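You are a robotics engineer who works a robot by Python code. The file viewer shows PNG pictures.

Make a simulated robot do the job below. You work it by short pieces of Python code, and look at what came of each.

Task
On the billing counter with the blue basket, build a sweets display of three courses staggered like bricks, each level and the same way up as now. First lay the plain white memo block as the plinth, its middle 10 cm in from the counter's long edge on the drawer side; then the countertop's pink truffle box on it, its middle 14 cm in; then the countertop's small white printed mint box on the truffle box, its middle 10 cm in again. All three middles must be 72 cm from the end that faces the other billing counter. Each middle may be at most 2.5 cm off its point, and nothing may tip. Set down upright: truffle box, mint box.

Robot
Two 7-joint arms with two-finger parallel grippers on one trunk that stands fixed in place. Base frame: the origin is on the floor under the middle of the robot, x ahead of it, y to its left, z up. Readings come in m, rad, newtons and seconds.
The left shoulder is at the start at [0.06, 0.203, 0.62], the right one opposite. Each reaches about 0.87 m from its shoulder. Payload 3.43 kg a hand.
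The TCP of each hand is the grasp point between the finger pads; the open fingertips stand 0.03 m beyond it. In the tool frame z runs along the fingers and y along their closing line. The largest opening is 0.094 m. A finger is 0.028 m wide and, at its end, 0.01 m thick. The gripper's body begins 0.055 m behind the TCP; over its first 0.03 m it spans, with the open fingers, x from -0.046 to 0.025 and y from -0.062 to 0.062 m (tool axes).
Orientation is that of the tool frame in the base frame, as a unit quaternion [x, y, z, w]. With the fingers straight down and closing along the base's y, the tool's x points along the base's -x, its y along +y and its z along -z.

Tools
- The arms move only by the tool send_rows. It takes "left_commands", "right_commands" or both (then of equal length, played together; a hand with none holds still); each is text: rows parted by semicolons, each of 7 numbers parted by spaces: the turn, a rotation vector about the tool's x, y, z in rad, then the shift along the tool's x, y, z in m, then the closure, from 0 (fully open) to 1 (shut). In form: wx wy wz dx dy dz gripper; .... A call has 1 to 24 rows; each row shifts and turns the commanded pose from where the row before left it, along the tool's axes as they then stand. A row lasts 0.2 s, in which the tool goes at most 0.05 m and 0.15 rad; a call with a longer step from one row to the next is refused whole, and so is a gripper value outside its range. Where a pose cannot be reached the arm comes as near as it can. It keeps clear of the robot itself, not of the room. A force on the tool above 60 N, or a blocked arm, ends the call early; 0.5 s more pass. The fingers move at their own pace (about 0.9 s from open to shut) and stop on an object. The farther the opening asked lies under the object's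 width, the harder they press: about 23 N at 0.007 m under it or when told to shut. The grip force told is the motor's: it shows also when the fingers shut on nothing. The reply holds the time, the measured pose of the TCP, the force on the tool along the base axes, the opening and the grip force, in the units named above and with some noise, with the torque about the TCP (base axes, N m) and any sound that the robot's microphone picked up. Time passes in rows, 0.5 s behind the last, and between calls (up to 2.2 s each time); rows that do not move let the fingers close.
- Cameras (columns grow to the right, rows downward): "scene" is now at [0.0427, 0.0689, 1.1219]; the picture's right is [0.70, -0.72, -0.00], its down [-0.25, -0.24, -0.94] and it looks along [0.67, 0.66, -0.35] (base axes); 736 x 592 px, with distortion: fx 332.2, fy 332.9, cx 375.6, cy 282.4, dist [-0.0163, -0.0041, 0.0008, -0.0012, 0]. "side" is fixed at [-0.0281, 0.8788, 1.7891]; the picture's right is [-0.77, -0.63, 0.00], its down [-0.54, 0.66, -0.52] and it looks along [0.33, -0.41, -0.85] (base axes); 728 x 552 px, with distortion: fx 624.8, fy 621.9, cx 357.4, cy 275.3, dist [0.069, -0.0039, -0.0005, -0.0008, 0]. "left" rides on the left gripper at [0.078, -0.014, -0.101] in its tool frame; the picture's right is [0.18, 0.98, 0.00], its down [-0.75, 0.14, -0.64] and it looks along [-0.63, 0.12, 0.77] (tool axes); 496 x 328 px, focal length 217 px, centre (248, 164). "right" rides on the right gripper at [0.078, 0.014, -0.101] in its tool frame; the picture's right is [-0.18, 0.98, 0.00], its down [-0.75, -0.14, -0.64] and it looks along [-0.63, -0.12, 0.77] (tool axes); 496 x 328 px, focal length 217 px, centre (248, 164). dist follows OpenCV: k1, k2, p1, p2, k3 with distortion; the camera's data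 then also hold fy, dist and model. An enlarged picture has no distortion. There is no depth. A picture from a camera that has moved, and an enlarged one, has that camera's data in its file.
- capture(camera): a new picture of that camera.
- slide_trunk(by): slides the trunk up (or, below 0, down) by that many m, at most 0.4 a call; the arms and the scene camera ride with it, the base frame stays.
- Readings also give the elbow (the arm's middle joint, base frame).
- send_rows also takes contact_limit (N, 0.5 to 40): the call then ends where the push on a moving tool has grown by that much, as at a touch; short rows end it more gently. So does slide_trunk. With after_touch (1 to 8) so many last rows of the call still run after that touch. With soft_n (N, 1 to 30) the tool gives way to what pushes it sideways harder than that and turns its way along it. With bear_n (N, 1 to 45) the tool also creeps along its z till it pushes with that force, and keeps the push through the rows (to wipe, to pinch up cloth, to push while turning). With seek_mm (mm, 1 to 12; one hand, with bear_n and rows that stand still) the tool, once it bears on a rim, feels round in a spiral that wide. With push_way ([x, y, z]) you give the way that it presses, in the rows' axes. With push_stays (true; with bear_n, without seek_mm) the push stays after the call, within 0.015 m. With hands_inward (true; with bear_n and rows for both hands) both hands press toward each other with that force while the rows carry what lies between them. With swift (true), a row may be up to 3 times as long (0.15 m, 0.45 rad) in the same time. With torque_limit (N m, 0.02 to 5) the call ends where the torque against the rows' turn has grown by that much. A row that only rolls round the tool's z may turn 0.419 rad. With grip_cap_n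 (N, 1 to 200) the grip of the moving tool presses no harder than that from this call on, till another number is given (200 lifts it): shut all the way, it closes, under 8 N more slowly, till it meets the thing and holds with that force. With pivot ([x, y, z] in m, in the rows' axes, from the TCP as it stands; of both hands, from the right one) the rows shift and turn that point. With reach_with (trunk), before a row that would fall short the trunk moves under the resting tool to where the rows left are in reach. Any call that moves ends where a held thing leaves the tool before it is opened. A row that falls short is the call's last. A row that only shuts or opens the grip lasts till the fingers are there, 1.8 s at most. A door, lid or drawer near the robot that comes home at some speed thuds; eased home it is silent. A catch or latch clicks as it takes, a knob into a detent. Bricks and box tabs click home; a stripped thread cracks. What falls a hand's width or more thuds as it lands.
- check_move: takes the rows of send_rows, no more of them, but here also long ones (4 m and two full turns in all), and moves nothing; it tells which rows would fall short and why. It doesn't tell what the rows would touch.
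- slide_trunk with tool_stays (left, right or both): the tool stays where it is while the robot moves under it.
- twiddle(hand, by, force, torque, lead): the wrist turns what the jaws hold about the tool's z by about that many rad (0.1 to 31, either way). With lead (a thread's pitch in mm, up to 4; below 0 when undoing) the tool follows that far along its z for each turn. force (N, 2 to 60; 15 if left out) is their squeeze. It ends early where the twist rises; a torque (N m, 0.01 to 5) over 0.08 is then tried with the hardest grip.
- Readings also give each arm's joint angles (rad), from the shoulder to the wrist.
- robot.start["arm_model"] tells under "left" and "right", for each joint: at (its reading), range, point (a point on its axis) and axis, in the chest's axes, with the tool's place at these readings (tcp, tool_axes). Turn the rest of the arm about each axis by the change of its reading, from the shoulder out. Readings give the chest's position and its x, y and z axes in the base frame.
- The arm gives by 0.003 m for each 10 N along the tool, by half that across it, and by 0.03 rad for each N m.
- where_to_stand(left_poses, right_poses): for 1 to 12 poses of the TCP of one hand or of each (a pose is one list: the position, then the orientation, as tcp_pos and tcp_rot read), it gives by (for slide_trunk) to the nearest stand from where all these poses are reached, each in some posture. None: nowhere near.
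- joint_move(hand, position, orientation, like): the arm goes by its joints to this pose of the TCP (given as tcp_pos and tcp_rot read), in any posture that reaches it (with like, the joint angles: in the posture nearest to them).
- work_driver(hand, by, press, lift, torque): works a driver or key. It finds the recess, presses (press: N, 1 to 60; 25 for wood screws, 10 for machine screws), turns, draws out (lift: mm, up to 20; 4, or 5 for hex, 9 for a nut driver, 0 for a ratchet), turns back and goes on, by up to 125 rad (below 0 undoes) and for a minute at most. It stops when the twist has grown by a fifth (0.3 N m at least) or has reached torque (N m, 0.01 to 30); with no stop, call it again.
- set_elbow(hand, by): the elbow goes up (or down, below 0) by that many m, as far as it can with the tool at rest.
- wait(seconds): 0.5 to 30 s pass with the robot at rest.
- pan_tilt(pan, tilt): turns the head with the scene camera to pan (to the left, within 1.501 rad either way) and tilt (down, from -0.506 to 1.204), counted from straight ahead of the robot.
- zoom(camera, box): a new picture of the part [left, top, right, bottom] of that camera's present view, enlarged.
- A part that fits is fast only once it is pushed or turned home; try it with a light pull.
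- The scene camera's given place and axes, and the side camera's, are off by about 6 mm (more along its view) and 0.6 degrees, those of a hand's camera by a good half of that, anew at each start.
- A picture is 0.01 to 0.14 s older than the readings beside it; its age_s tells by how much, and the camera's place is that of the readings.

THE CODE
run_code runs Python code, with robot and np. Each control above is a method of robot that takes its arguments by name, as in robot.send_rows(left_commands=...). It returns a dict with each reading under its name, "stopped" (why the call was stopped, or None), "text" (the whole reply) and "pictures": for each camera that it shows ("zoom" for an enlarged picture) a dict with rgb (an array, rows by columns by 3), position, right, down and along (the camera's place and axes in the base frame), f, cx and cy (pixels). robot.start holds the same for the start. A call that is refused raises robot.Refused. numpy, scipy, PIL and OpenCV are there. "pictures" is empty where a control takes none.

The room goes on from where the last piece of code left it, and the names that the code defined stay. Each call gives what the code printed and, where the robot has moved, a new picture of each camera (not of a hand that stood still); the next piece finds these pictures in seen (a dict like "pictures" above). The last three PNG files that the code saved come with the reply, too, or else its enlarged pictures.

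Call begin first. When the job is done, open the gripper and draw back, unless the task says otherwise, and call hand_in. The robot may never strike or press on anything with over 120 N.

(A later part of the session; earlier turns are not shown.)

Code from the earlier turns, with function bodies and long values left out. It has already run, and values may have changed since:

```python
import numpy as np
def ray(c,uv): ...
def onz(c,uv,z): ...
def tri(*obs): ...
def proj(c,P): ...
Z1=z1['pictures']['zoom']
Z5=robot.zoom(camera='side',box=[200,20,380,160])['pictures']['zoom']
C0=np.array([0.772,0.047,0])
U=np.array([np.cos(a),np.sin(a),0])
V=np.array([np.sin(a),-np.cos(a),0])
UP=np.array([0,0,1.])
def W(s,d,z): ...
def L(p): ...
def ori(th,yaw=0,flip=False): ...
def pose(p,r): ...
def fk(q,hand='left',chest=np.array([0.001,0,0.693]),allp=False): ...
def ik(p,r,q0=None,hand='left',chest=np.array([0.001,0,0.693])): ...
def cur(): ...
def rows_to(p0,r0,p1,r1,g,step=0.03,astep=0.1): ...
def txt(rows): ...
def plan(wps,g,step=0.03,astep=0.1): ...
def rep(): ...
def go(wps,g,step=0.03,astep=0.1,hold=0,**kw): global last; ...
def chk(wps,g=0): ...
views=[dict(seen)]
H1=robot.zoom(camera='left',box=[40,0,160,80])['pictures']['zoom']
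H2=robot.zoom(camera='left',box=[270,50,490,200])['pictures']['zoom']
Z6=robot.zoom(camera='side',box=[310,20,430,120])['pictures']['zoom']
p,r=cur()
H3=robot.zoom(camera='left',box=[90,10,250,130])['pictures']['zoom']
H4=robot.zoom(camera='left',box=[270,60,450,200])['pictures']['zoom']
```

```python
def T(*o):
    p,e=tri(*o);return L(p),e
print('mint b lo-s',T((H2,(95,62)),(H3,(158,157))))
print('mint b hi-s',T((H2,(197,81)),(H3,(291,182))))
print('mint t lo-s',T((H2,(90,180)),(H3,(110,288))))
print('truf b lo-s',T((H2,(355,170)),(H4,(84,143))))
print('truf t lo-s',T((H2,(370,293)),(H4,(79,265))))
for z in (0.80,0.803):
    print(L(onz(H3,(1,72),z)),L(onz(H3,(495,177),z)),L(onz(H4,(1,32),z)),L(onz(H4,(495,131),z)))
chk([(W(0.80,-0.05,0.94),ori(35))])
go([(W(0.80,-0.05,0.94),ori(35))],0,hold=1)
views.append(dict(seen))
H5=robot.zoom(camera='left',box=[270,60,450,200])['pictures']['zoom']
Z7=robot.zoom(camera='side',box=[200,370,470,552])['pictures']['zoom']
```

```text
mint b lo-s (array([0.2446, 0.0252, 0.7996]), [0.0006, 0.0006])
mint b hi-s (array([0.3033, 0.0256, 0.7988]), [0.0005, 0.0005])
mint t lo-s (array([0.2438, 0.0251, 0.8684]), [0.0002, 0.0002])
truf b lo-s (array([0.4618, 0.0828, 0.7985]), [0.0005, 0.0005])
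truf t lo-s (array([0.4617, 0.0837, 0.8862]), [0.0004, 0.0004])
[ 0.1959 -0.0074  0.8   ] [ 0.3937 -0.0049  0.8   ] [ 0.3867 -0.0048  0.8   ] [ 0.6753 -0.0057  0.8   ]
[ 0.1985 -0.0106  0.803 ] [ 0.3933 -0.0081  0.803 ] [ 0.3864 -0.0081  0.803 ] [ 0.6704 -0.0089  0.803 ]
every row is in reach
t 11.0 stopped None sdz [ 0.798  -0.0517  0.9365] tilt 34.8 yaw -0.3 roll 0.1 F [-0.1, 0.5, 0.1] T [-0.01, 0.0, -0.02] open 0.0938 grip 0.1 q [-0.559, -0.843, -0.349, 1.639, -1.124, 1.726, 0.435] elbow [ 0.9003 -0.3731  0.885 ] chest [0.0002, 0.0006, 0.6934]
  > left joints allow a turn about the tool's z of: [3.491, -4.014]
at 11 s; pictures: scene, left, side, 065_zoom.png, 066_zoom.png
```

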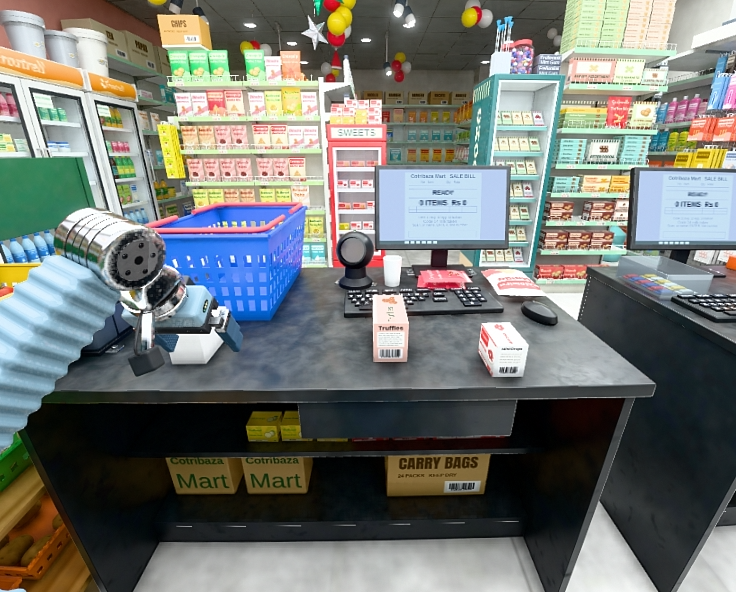

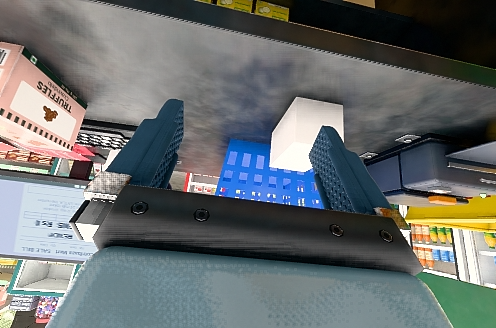

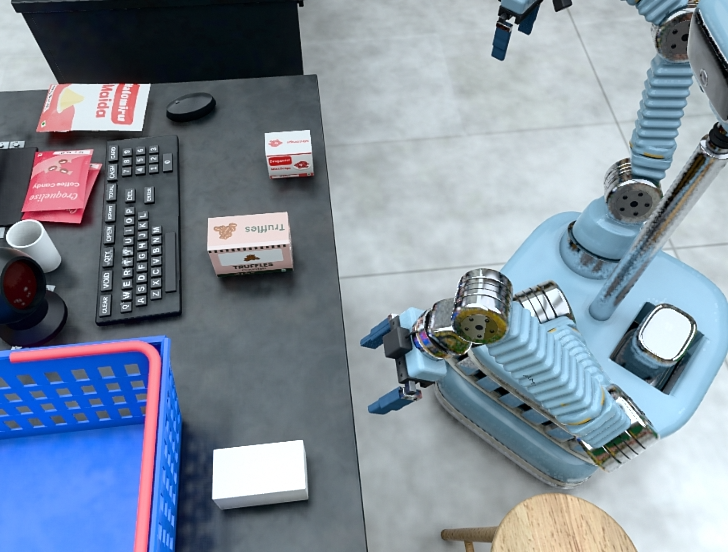

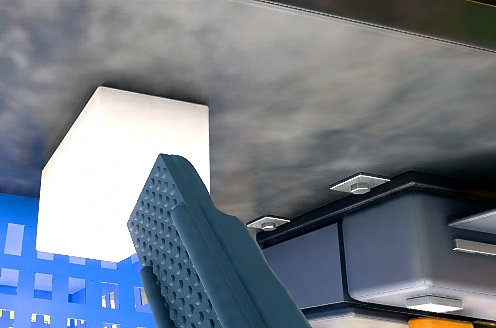

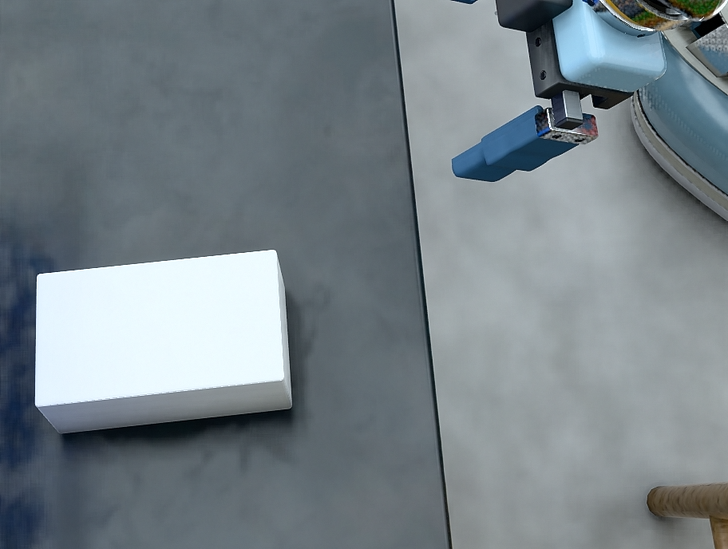

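```python
for z in (0.80,):
    print('memo near bottom',L(onz(H5,(100,85),z)),L(onz(H5,(208,105),z)),'far',L(onz(H5,(42,170),z)))
    print('edge',L(onz(H5,(260,1),z)),L(onz(H5,(495,47),z)))
print('top',L(onz(H5,(36,250),0.87)))
p,r=cur()
print(proj(Z7,[p+r.apply([0,y,0.03]) for y in (0.052,-0.052)]))
print('side memo top',[L(onz(Z7,q,0.87)) for q in [(275,250),(283,381),(35,406),(37,274)]],'bottom',[L(onz(Z7,q,0.80)) for q in [(292,408),(60,433)]])
last=robot.set_elbow(hand='left',by=0.06);rep()
chk([(W(0.904,0.02,0.93),ori(35)),(W(0.904,0.135,0.90),ori(35)),(W(0.904,0.14,0.85),ori(35))])
go([(W(0.904,0.02,0.93),ori(35))],0,hold=1)
views.append(dict(seen))
H6=robot.zoom(camera='left',box=[150,10,360,190])['pictures']['zoom']
```

```text
memo near bottom [0.8714 0.0807 0.8   ] [0.9393 0.081  0.8   ] far [0.8694 0.2086 0.8   ]
edge [ 0.9148 -0.0004  0.8   ] [ 1.032  -0.0022  0.8   ]
top [0.869  0.2043 0.87  ]
[[478.4848 171.6483]
 [457.4903  -3.8989]]
side memo top [array([0.868 , 0.0793, 0.87  ]), array([0.9381, 0.0791, 0.87  ]), array([0.9373, 0.2089, 0.87  ]), array([0.8677, 0.2089, 0.87  ])] bottom [array([0.937 , 0.0789, 0.8   ]), array([0.9369, 0.2086, 0.8   ])]
t 12.1 stopped None sdz [ 0.7967 -0.0531  0.9358] tilt 34.7 yaw -0.2 roll 0.1 F [0.9, -0.9, 0.4] T [0.0, 0.0, 0.01] open 0.0938 grip 0.0 q [-0.147, -0.731, -0.372, 1.641, -0.836, 1.45, 0.253] elbow [ 0.8545 -0.4358  0.9379] chest [0.0014, -0.0011, 0.691]
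every row is in reach
t 13.5 stopped None sdz [0.9054 0.0224 0.9313] tilt 35.2 yaw -0.1 roll -0.2 F [-0.4, -0.8, -0.3] T [0.01, -0.02, 0.0] open 0.0938 grip 0.0 q [-0.407, -0.632, -0.782, 1.237, -0.846, 1.431, -0.061] elbow [ 0.8593 -0.3672  0.9351] chest [0.0004, 0.0019, 0.6925]
  > left joints allow a turn about the tool's z of: [3.142, -3.491]
at 14 s; pictures: scene, left, side, 071_zoom.png
```

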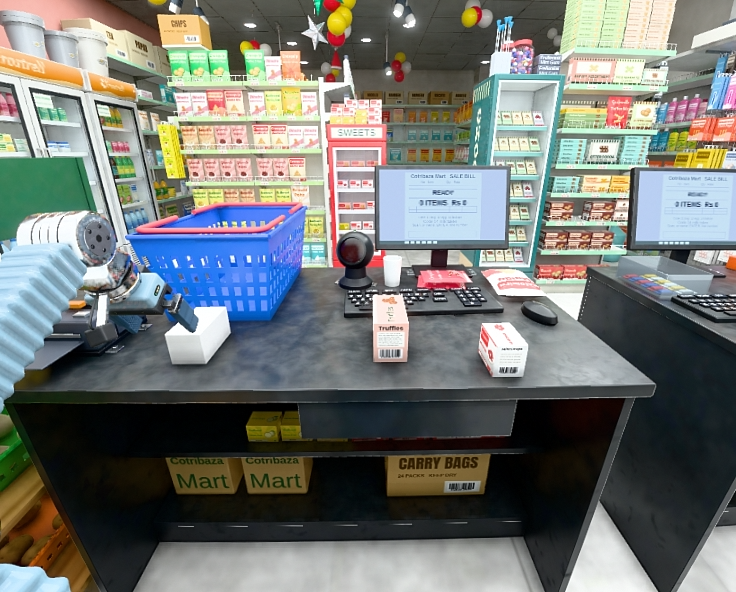

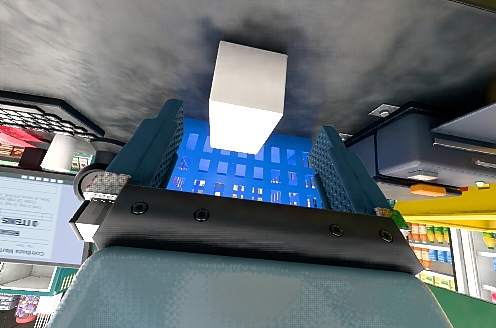

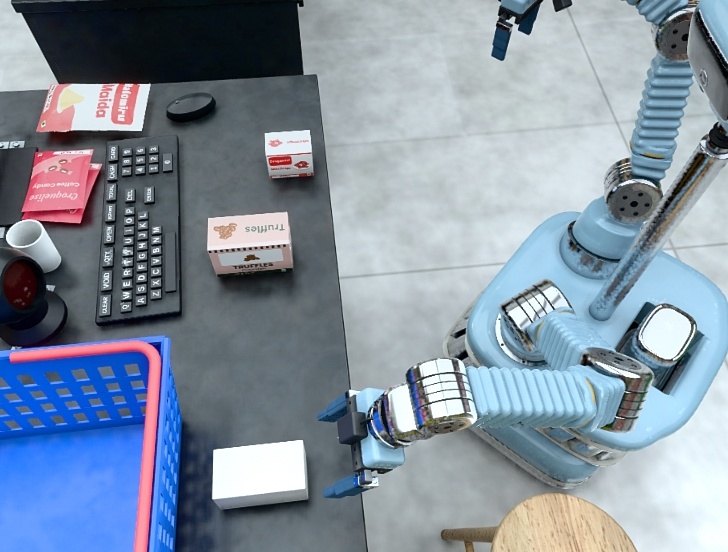

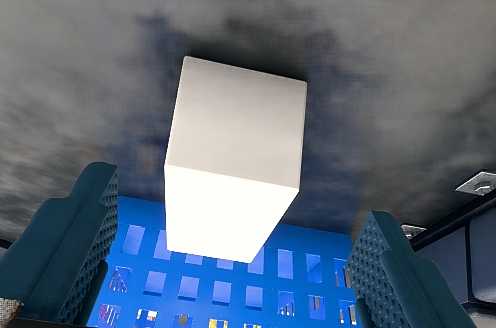

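```python
print([L(onz(H6,q,0.80)) for q in [(184,55),(308,82)]],[L(onz(H6,q,0.87)) for q in [(165,164),(299,189),(167,250),(250,263)]])
go([(W(0.904,0.11,0.915),ori(35)),(W(0.904,0.125,0.885),ori(35))],0,step=0.02,hold=2)
```

```text
[array([0.8717, 0.0807, 0.8   ]), array([0.9416, 0.0812, 0.8   ])] [array([0.8726, 0.0752, 0.87  ]), array([0.9398, 0.0762, 0.87  ]), array([0.8712, 0.2057, 0.87  ]), array([0.939 , 0.2063, 0.87  ])]
t 15.4 stopped None sdz [0.905  0.1245 0.8865] tilt 34.9 yaw 0.3 roll 0.2 F [-0.2, -1.7, 0.3] T [0.01, -0.02, -0.01] open 0.0938 grip 0.0 q [-0.84, -0.548, -1.232, 1.044, -0.869, 1.319, -0.086] elbow [ 0.8481 -0.2799  0.9268] chest [0.0006, 0.0021, 0.6925]
  > left joints allow a turn about the tool's z of: [2.967, -3.491]
at 15 s; pictures: scene, left, side
```

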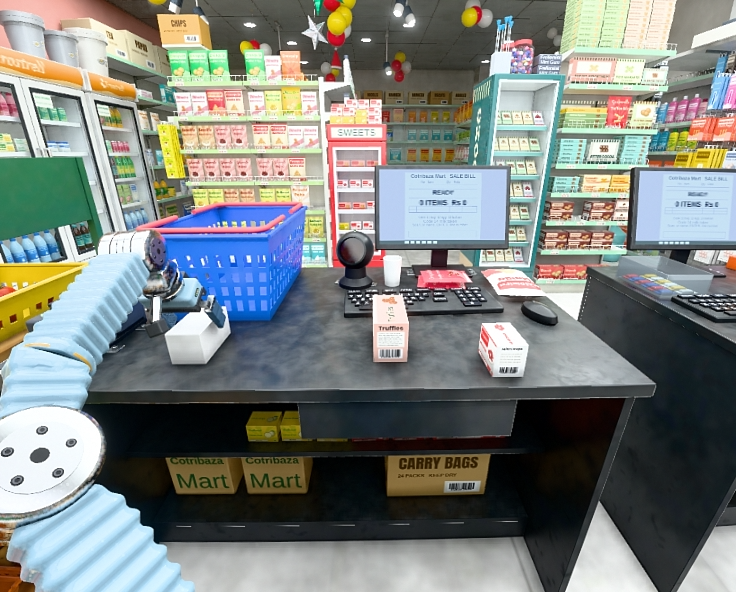

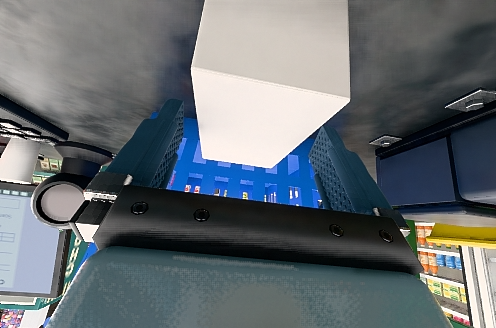

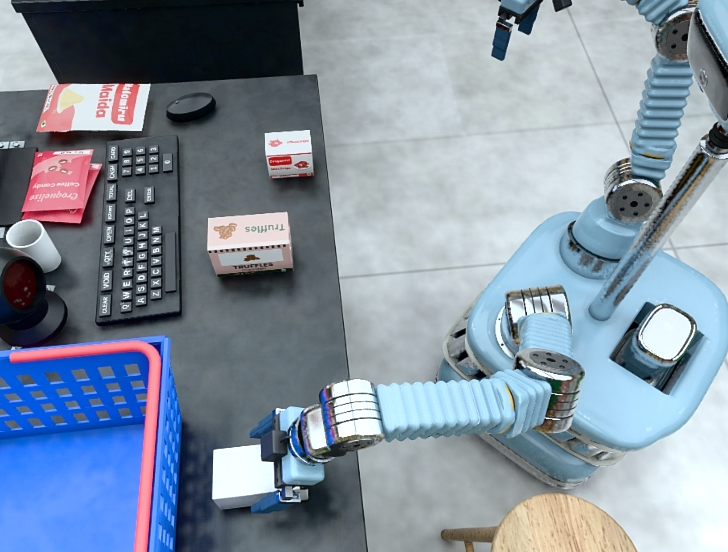

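```python
c=seen['left']
print([L(onz(c,q,0.87)) for q in [(191,66),(350,98),(203,158),(272,168)]])
go([(W(0.905,0.140,0.852),ori(35))],0,step=0.01,hold=2,contact_limit=6)
```

```text
[array([0.8727, 0.0749, 0.87  ]), array([0.9383, 0.0758, 0.87  ]), array([0.8717, 0.2027, 0.87  ]), array([0.939 , 0.2034, 0.87  ])]
t 17.7 stopped None sdz [0.9036 0.1397 0.8511] tilt 35.0 yaw -0.4 roll -0.2 F [0.4, -0.4, 0.1] T [-0.03, 0.0, -0.01] open 0.0938 grip 0.0 q [-0.887, -0.604, -1.269, 1.1, -0.923, 1.26, -0.059] elbow [ 0.8617 -0.2733  0.9107] chest [0.0006, 0.0022, 0.6929]
  > left joints allow a turn about the tool's z of: [2.967, -3.491]
at 18 s; pictures: scene, left, side
```

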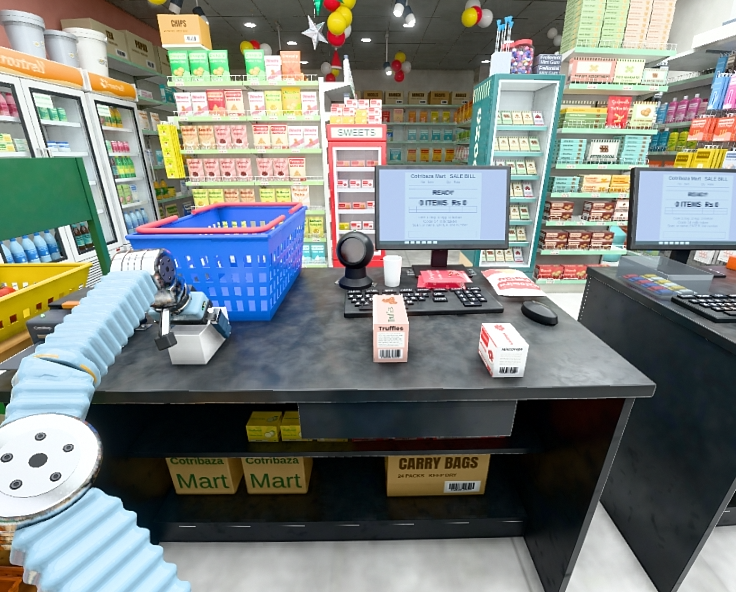

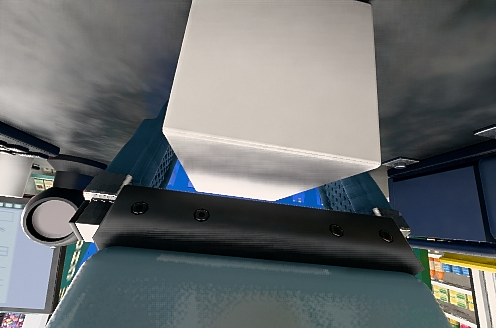

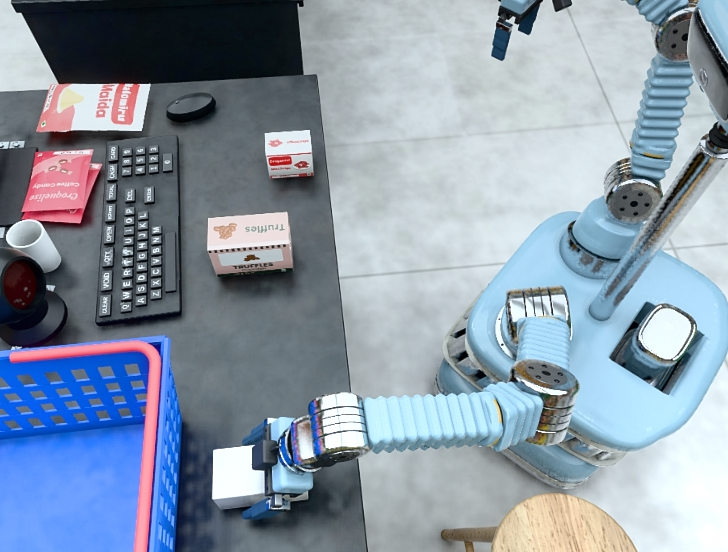

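```python
def still(g,n=3,**kw):
    global last
    last=robot.send_rows(left_commands=txt([[0]*6+[g]]*n),**kw);rep()
def rel(ds,dd,dz,g,step=0.01,hold=0,**kw):
    global last
    p,r=cur();rows=rows_to(p,r,p+ds*U+dd*V+dz*UP,r,g,step)+[[0]*6+[g]]*hold
    last=robot.send_rows(left_commands=txt(rows),**kw);rep()
still(1,3,grip_cap_n=20)
Gm=L(cur()[0])
if 0.06<last['left_opening']<0.075:
    rel(0,0,0.03,1,hold=4)
```

```text
t 19.2 stopped None sdz [0.9038 0.1396 0.8512] tilt 35.3 yaw -0.2 roll -0.0 F [0.4, -1.3, -0.3] T [0.11, -0.11, 0.0] open 0.0745 grip 18.8 q [-0.883, -0.604, -1.267, 1.105, -0.923, 1.255, -0.059] elbow [ 0.8617 -0.2733  0.9107] chest [0.0005, 0.0022, 0.6929]
  > left joints allow a turn about the tool's z of: [2.967, -3.491]
t 20.9 stopped None sdz [0.9037 0.14   0.8829] tilt 35.0 yaw -0.4 roll -0.1 F [-0.1, -0.1, -2.7] T [0.0, 0.0, 0.01] open 0.0745 grip 17.6 q [-0.956, -0.565, -1.293, 0.97, -0.908, 1.344, -0.101] elbow [ 0.8435 -0.2623  0.9173] chest [0.0006, 0.0024, 0.6929]
  > left joints allow a turn about the tool's z of: [2.967, -3.316]
at 21 s; pictures: scene, left, side
```

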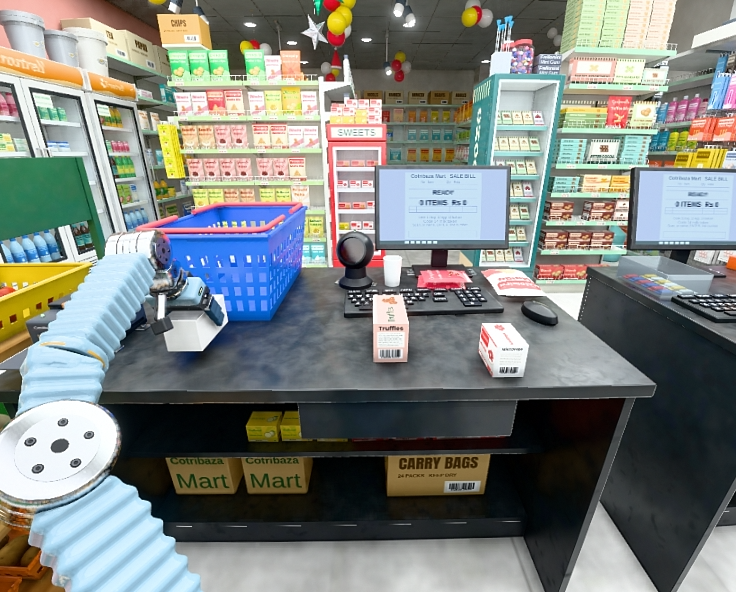

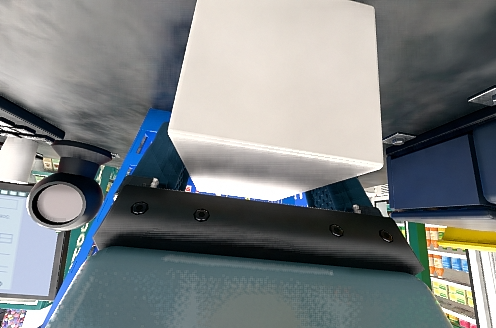

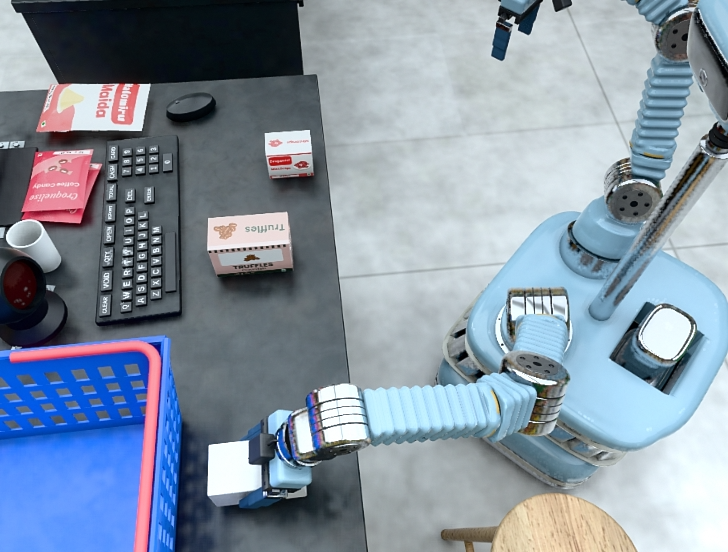

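```python
chk([(W(0.86,0.095,0.885),ori(35.2)),(W(0.721,0.095,0.875),ori(35.2))],1)
go([(W(0.86,0.095,0.885),ori(35.2)),(W(0.721,0.095,0.875),ori(35.2))],1,step=0.015,hold=3)
Z8=robot.zoom(camera='side',box=[180,260,400,425])['pictures']['zoom']
Z9=robot.zoom(camera='scene',box=[180,280,380,420])['pictures']['zoom']
```

```text
every row is in reach
t 24.6 stopped None sdz [0.7219 0.0955 0.8747] tilt 35.1 yaw 0.3 roll 0.0 F [0.5, 0.2, -2.2] T [0.03, -0.03, -0.01] open 0.0745 grip 18.4 q [-0.501, -0.422, -0.815, 1.574, -0.873, 1.141, 0.398] elbow [ 0.8102 -0.322   0.9712] chest [0.0008, 0.002, 0.6921]
  > left joints allow a turn about the tool's z of: [3.491, -2.793]
at 25 s; pictures: scene, left, side, 082_zoom.png, 083_zoom.png
```

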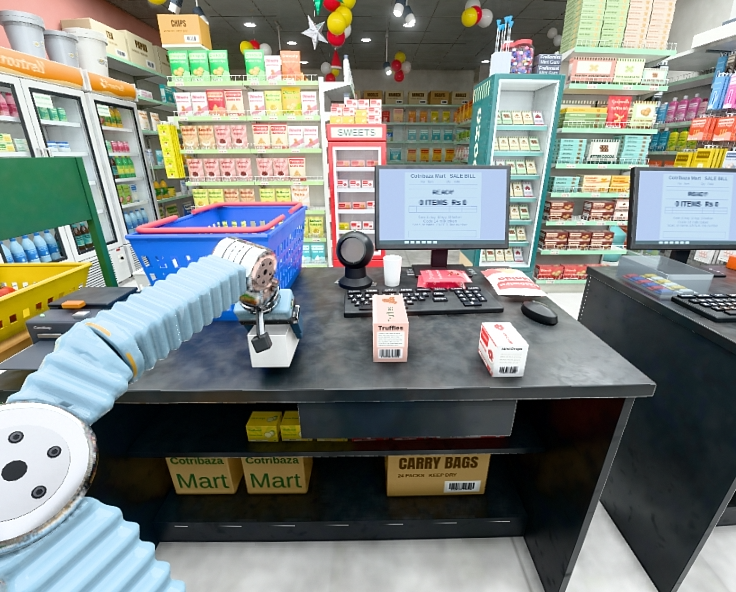

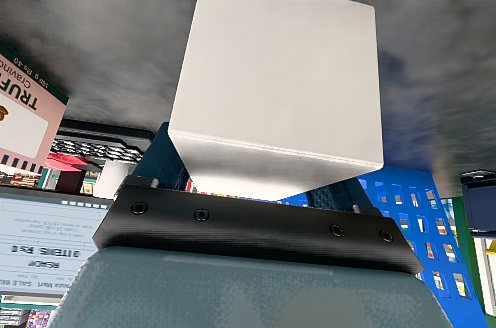

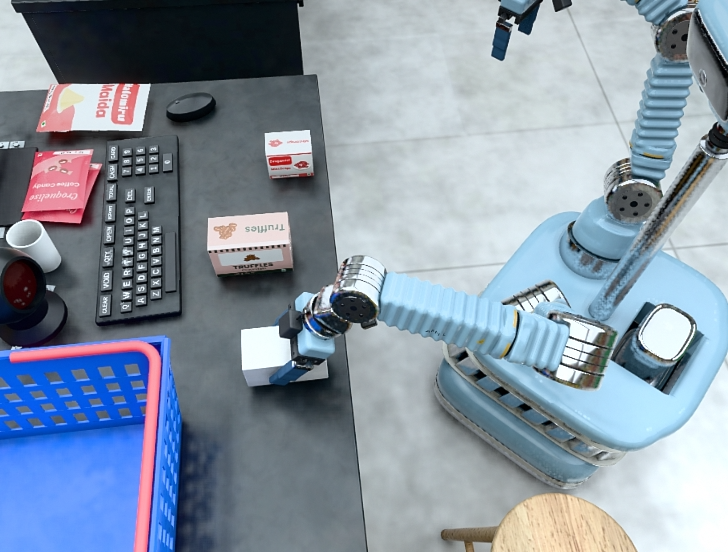

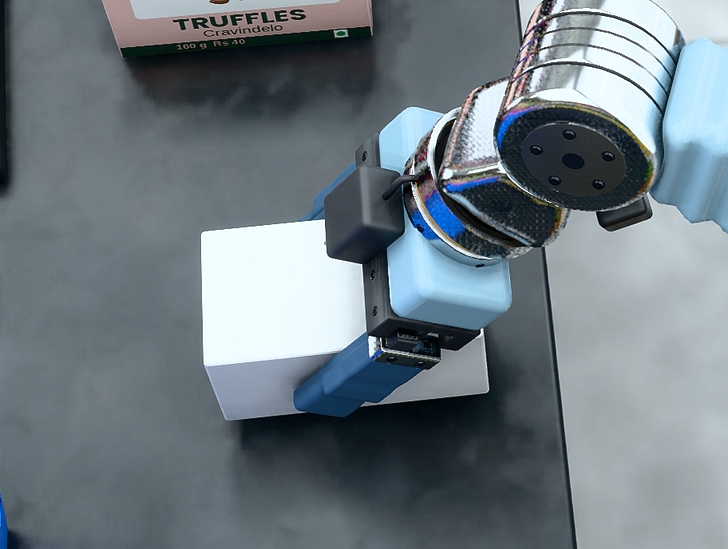

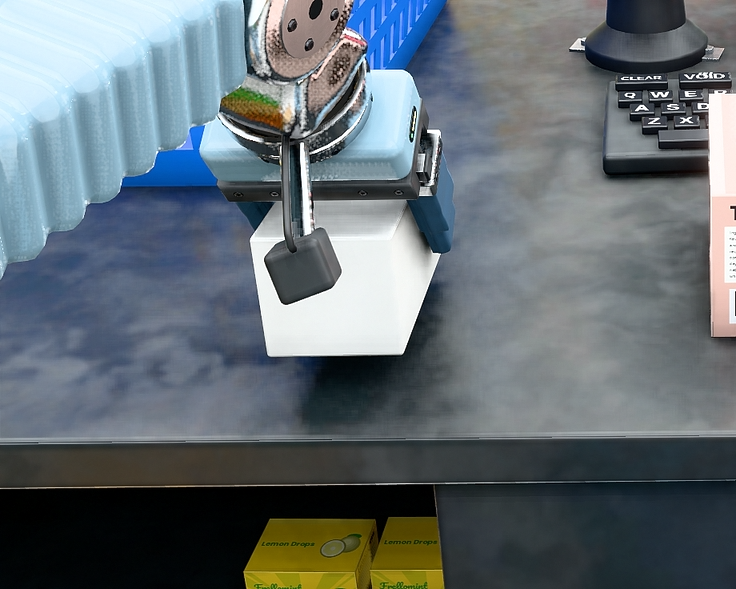

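```python
print([L(onz(Z8,q,0.8235)) for q in [(225,420),(489,391)]],L(onz(Z8,(577,547),0.80)))
rel(0,0,-0.016,1,step=0.008)
rel(0,0,-0.012,1,step=0.002,contact_limit=4)
```

```text
[array([0.7558, 0.1642, 0.8235]), array([0.7541, 0.0338, 0.8235])] [ 0.8297 -0.0023  0.8   ]
t 25.6 stopped None sdz [0.7226 0.0945 0.8581] tilt 35.3 yaw 0.5 roll 0.0 F [0.5, 0.3, 0.0] T [-0.02, -0.02, 0.02] open 0.0745 grip 18.3 q [-0.51, -0.44, -0.836, 1.625, -0.902, 1.108, 0.428] elbow [ 0.8152 -0.3215  0.9658] chest [0.0007, 0.0019, 0.6923]
  > left joints allow a turn about the tool's z of: [3.491, -2.793]
t 27.2 stopped stopped in row 5 (left hand): the force on the tool changed by as much as was asked; the commanded pose now lies on the row's line, as far along as the tool got sdz [0.7216 0.0937 0.8539] tilt 35.2 yaw 0.2 roll 0.0 F [0.3, 0.3, 0.3] T [0.02, -0.05, 0.0] open 0.0745 grip 18.2 q [-0.508, -0.44, -0.841, 1.635, -0.902, 1.094, 0.429] elbow [ 0.8152 -0.3215  0.9658] chest [0.0007, 0.0019, 0.6922]
  > left joints allow a turn about the tool's z of: [3.665, -2.793]
  > stopped in row 5 (left hand): the force on the tool changed by as much as was asked; the commanded pose now lies on the row's line, as far along as the tool got
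at 27 s; pictures: scene, left, side
```

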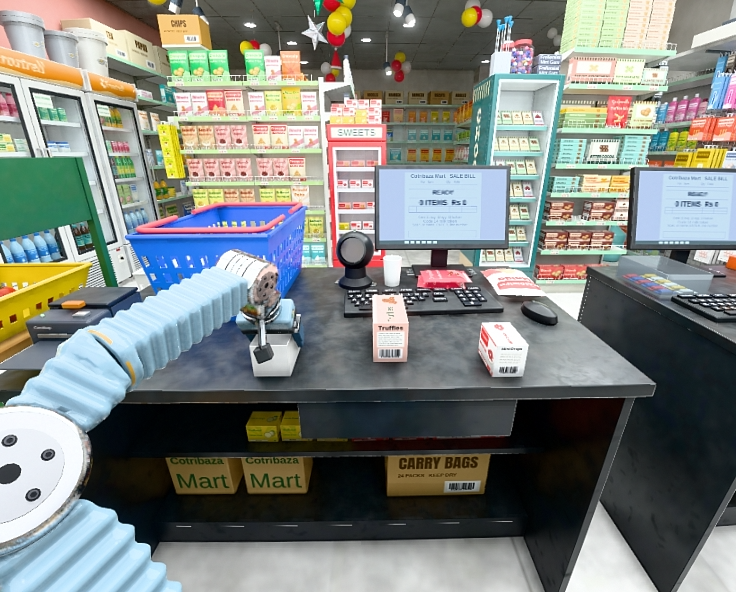

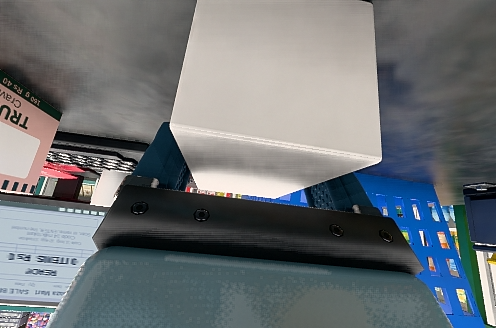

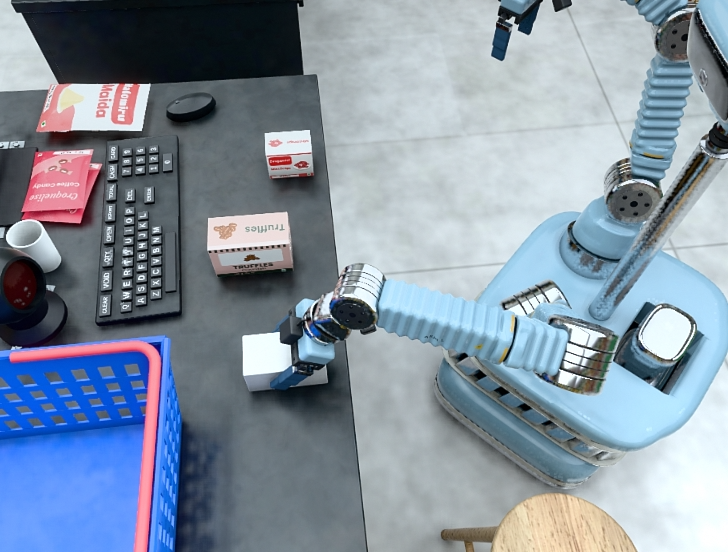

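```python
last=robot.send_rows(left_commands=txt([[0]*6+[g] for g in (0.22,0.15,0.0,0.0)]));rep()
go([(W(0.7216,0.085,0.92),ori(35)),(W(0.66,0.0,0.95),ori(35)),(W(0.495,0.0,0.96),ori(35))],0,step=0.02,hold=1)
Z8=robot.zoom(camera='side',box=[180,260,400,425])['pictures']['zoom']
H7=robot.zoom(camera='left',box=[150,10,360,190])['pictures']['zoom']
```

```text
t 28.5 stopped None sdz [0.7212 0.0959 0.854 ] tilt 35.5 yaw 0.3 roll 0.0 F [-0.2, 0.2, -0.3] T [0.0, 0.01, 0.03] open 0.0934 grip 0.1 q [-0.504, -0.44, -0.841, 1.641, -0.906, 1.086, 0.431] elbow [ 0.8174 -0.3192  0.9653] chest [0.0007, 0.0019, 0.6922]
  > left joints allow a turn about the tool's z of: [3.665, -2.793]
t 33.4 stopped None sdz [ 0.4962 -0.0013  0.9601] tilt 34.9 yaw -0.1 roll 0.1 F [-0.8, -1.1, 0.1] T [0.0, 0.01, -0.02] open 0.0934 grip 0.0 q [-0.431, -0.18, -0.206, 1.529, -0.869, 1.461, 0.876] elbow [ 0.7235 -0.3116  1.0091] chest [0.0011, -0.0005, 0.6928]
  > left joints allow a turn about the tool's z of: [3.84, -2.094]
at 33 s; pictures: scene, left, side, 090_zoom.png, 091_zoom.png
```

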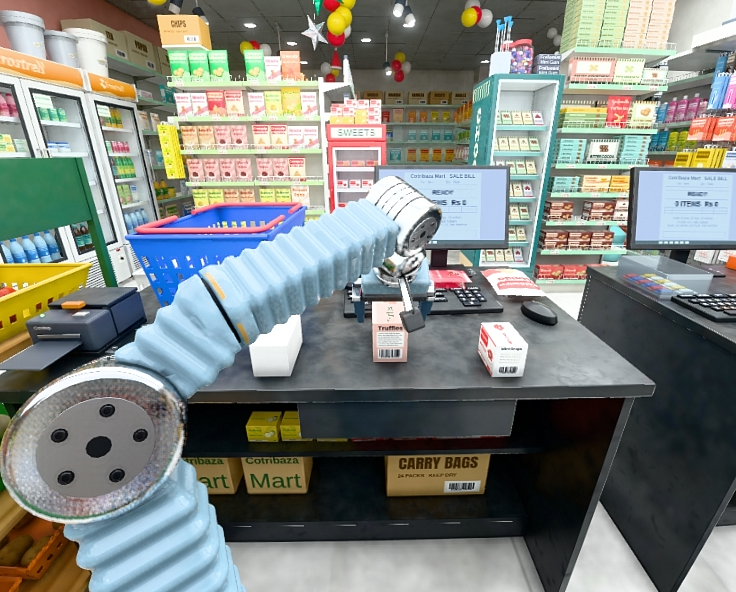

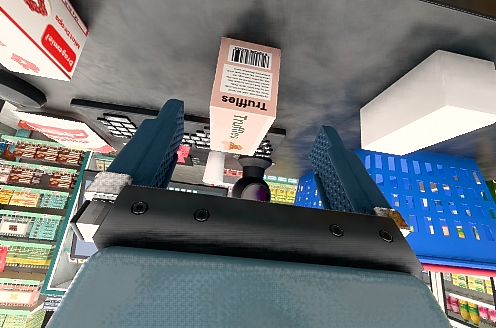

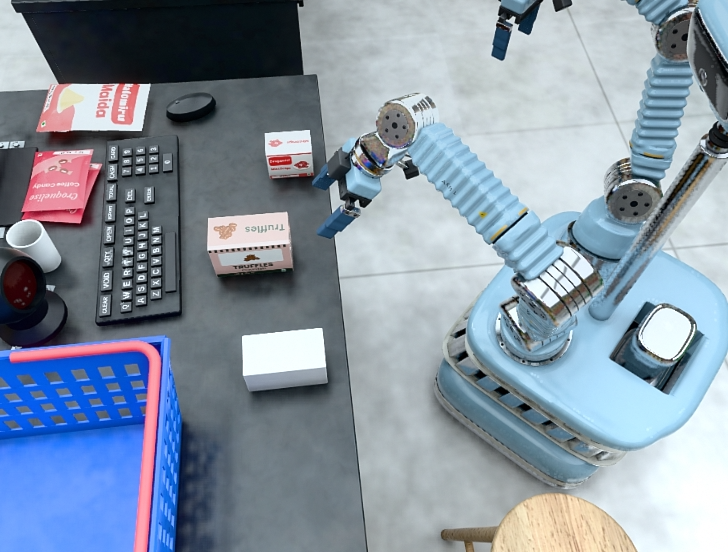

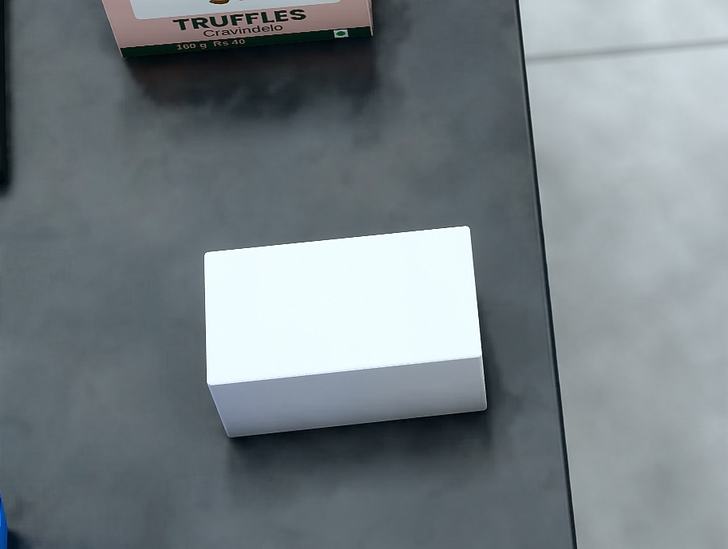

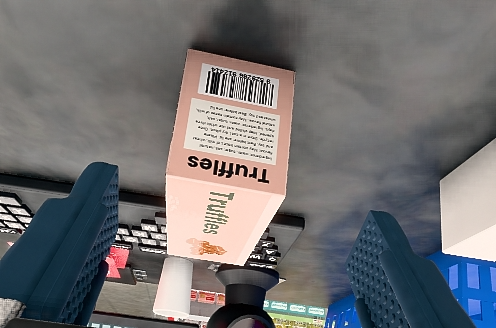

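```python
mt=np.array([L(onz(Z8,q,0.87)) for q in [(469,226),(481,357),(207,385),(204,253)]]);print('memo top',mt,mt.mean(0))
print('memo bottom',[L(onz(Z8,q,0.80)) for q in [(229,437),(487,409)]])
print('edge',L(onz(Z8,(577,547),0.80)),L(onz(Z8,(520,1),0.80)),'corner',L(onz(Z5,(469,210),0.80)),L(onz(Z5,(1,241),0.80)))
c=seen['left']
print('hand memo',[L(onz(c,q,0.80)) for q in [(437,50),(493,61),(360,109)]])
print('truf hand bottom',[L(onz(H7,q,0.80)) for q in [(188,48),(295,71)]])
for z in (0.886,0.888,0.89):
    print(z,[L(onz(H7,q,z)) for q in [(166,173),(285,196),(168,254),(244,266)]])
print('truf side',[L(onz(Z1,p,0.888)) for p in [(226,419),(438,402),(434,318),(228,334)]],[L(onz(Z1,p,0.80)) for p in [(252,489),(449,472)]])
```

```text
memo top [[0.6856 0.0364 0.87  ]
 [0.7557 0.0359 0.87  ]
 [0.7564 0.1658 0.87  ]
 [0.6868 0.1667 0.87  ]] [0.7211 0.1012 0.87  ]
memo bottom [array([0.7553, 0.1657, 0.8   ]), array([0.7539, 0.0357, 0.8   ])]
edge [ 0.8297 -0.0023  0.8   ] [ 0.5106 -0.0023  0.8   ] corner [-0.0049  0.0002  0.8   ] [-0.0069  0.2714  0.8   ]
hand memo [array([0.6906, 0.0396, 0.8   ]), array([0.7579, 0.0376, 0.8   ]), array([0.6904, 0.1673, 0.8   ])]
truf hand bottom [array([0.4617, 0.0805, 0.8   ]), array([0.5304, 0.0809, 0.8   ])]
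0.886 [array([0.4612, 0.083 , 0.886 ]), array([0.5316, 0.086 , 0.886 ]), array([0.4602, 0.2286, 0.886 ]), array([0.5318, 0.2308, 0.886 ])]
0.888 [array([0.4616, 0.0794, 0.888 ]), array([0.5307, 0.0824, 0.888 ]), array([0.4606, 0.2225, 0.888 ]), array([0.5309, 0.2246, 0.888 ])]
0.89 [array([0.4619, 0.0759, 0.89  ]), array([0.5298, 0.0788, 0.89  ]), array([0.461 , 0.2163, 0.89  ]), array([0.53  , 0.2184, 0.89  ])]
truf side [array([0.5241, 0.2222, 0.888 ]), array([0.525 , 0.0816, 0.888 ]), array([0.4544, 0.0811, 0.888 ]), array([0.4535, 0.2223, 0.888 ])] [array([0.5247, 0.2216, 0.8   ]), array([0.525, 0.082, 0.8  ])]
at 33 s; pictures: none, as the robot has not moved
```

```python
go([(W(0.496,0.12,0.935),ori(35)),(W(0.496,0.14,0.91),ori(35))],0,step=0.02,hold=2)
c=seen['left']
```

```text
t 35.7 stopped None sdz [0.5002 0.1416 0.9083] tilt 34.9 yaw -0.1 roll 0.1 F [-0.4, -0.4, 0.9] T [-0.02, 0.0, 0.0] open 0.0934 grip 0.0 q [-0.206, 0.124, -0.45, 1.258, -0.595, 1.148, 0.553] elbow [ 0.6412 -0.2552  1.0082] chest [0.0013, -0.0004, 0.6928]
  > left joints allow a turn about the tool's z of: [3.491, -2.443]
at 36 s; pictures: scene, left, side
```

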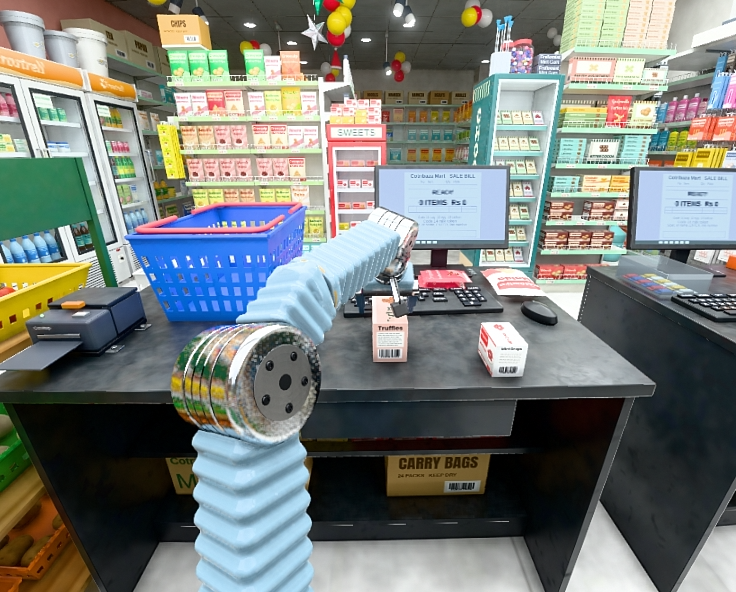

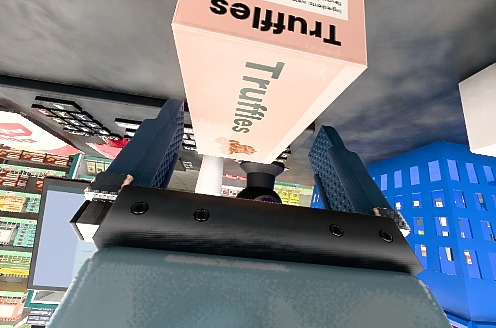

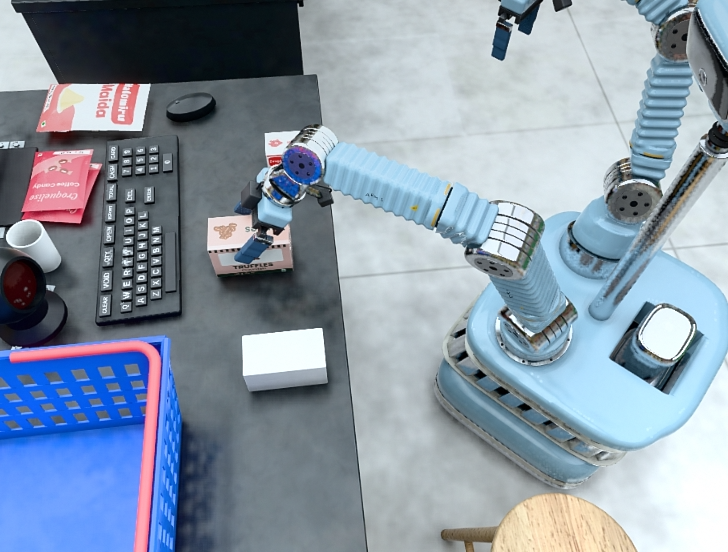

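```python
print([L(onz(c,q,0.888)) for q in [(172,24),(367,66),(198,152),(270,163)]])
go([(W(0.496,0.145,0.90),ori(35)),(W(0.496,0.150,0.869),ori(35))],0,step=0.01,hold=2,contact_limit=5)
```

```text
[array([ 0.4402, -0.0096,  0.888 ]), array([ 0.5699, -0.0088,  0.888 ]), array([0.4374, 0.2477, 0.888 ]), array([0.5674, 0.2508, 0.888 ])]
t 38.1 stopped None sdz [0.4924 0.1498 0.8703] tilt 35.0 yaw -0.1 roll -0.0 F [-0.5, 0.1, -0.7] T [-0.02, 0.01, -0.02] open 0.0934 grip 0.1 q [-0.187, 0.134, -0.461, 1.367, -0.607, 1.035, 0.602] elbow [ 0.642  -0.2549  1.0084] chest [0.0014, -0.0004, 0.6928]
  > left joints allow a turn about the tool's z of: [3.665, -2.443]
at 38 s; pictures: scene, left, side
```

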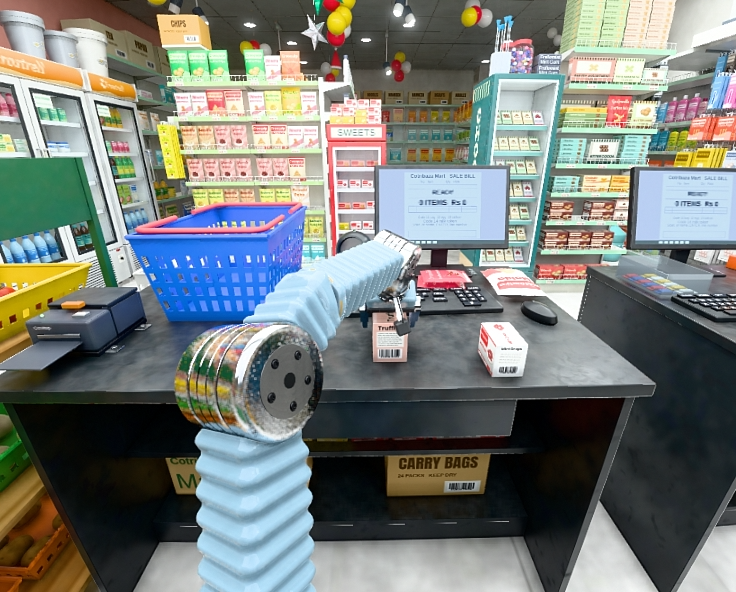

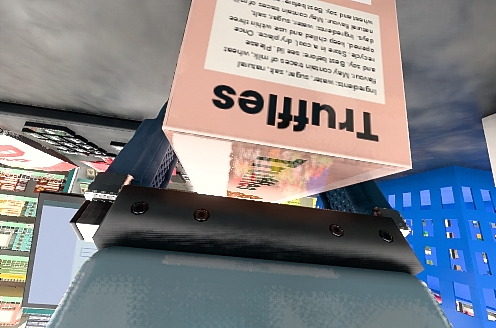

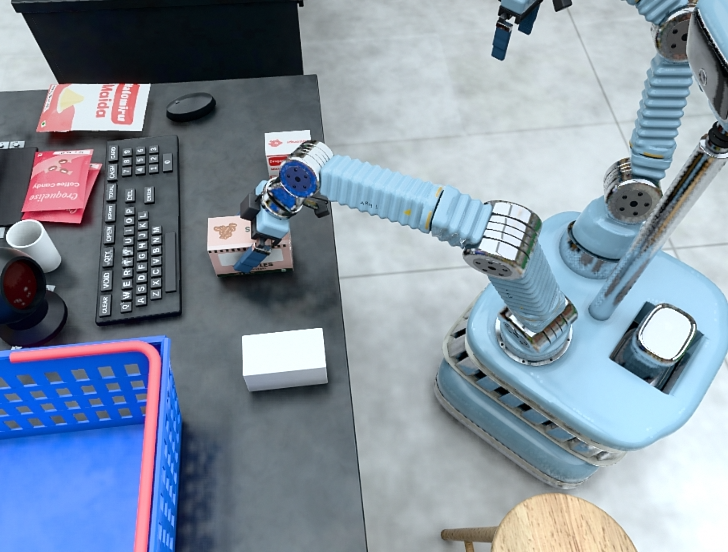

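```python
c=seen['left']
def ond(c,uv,d):
    o,v=ray(c,uv);t=(d-(o-C0)@V)/(v@V);return L(o+t*v)
print([ond(c,q,0.081) for q in [(162,128),(412,168)]])
rel(0.0035,0,0,0,hold=3)
still(1,3,grip_cap_n=14)
Gt=L(cur()[0])
if 0.06<last['left_opening']<0.08:
    rel(0,0,0.03,1,hold=4)
```

```text
[array([0.4623, 0.081 , 0.8882]), array([0.533 , 0.081 , 0.8884])]
t 39.0 stopped None sdz [0.4942 0.1487 0.8694] tilt 35.0 yaw -0.1 roll -0.0 F [-1.1, 0.0, -0.7] T [0.02, 0.01, -0.02] open 0.0934 grip 0.1 q [-0.183, 0.129, -0.463, 1.368, -0.606, 1.033, 0.597] elbow [ 0.6445 -0.2503  1.0079] chest [0.0014, -0.0004, 0.6928]
  > left joints allow a turn about the tool's z of: [3.665, -2.443]
t 40.6 stopped None sdz [0.4945 0.1482 0.8703] tilt 34.9 yaw 0.1 roll -0.1 F [1.2, 0.7, 3.1] T [0.0, 0.11, -0.06] open 0.0733 grip 12.5 q [-0.187, 0.129, -0.463, 1.368, -0.611, 1.035, 0.604] elbow [ 0.6419 -0.2521  1.0111] chest [0.0013, -0.0005, 0.6929]
  > left joints allow a turn about the tool's z of: [3.665, -2.443]
t 42.3 stopped None sdz [0.4962 0.1482 0.9012] tilt 35.2 yaw 0.2 roll -0.1 F [-0.5, 0.8, -1.2] T [-0.03, -0.01, 0.0] open 0.0733 grip 13.1 q [-0.192, 0.141, -0.45, 1.264, -0.592, 1.121, 0.562] elbow [ 0.6376 -0.2531  1.0089] chest [0.0014, -0.0004, 0.6928]
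  > left joints allow a turn about the tool's z of: [3.491, -2.443]
at 42 s; pictures: scene, left, side
```

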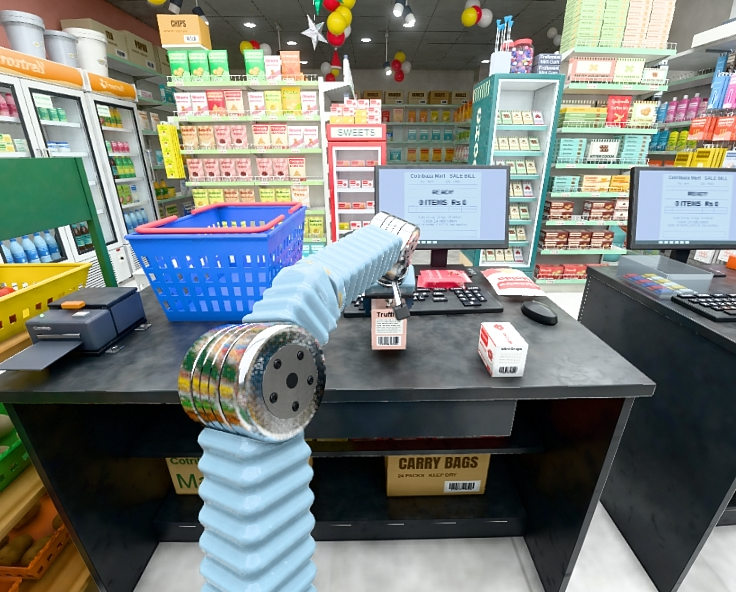

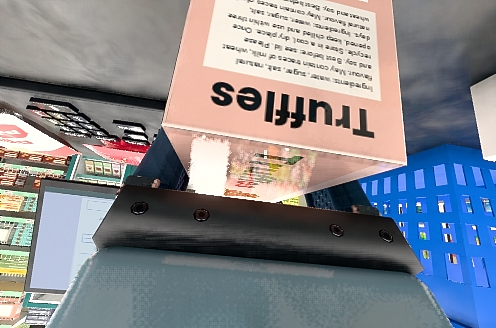

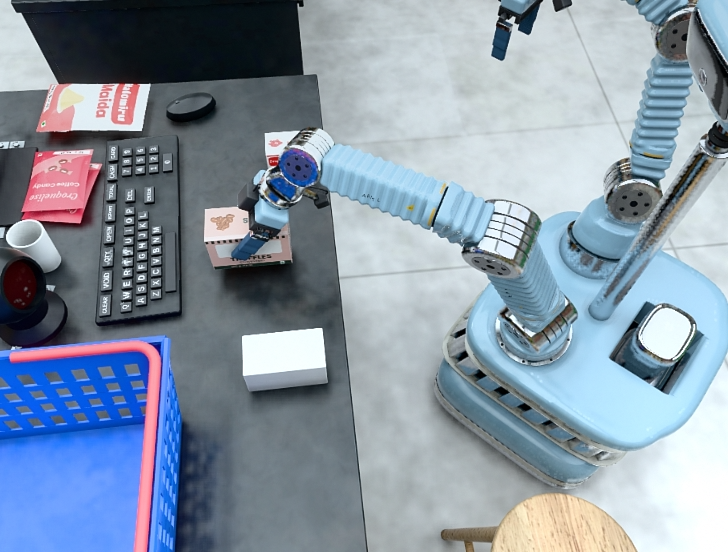

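```python
wps=[(W(0.496,0.135,0.968),ori(35)),(W(0.7215,0.135,0.968),ori(35))]
chk(wps,1)
go(wps,1,step=0.017,hold=3)
Z10=robot.zoom(camera='side',box=[170,240,390,405])['pictures']['zoom']
Z11=robot.zoom(camera='scene',box=[180,250,380,400])['pictures']['zoom']
```

```text
every row is in reach
t 47.0 stopped None sdz [0.7211 0.1368 0.9665] tilt 34.6 yaw 0.1 roll -0.1 F [0.3, 0.1, -1.4] T [-0.01, 0.01, 0.04] open 0.0733 grip 12.7 q [0.087, 0.0, -0.646, 1.012, -0.236, 1.274, -0.056] elbow [ 0.6951 -0.2725  1.0061] chest [0.0011, -0.0001, 0.6928]
  > left joints allow a turn about the tool's z of: [2.793, -2.967]
at 47 s; pictures: scene, left, side, 103_zoom.png, 104_zoom.png
```

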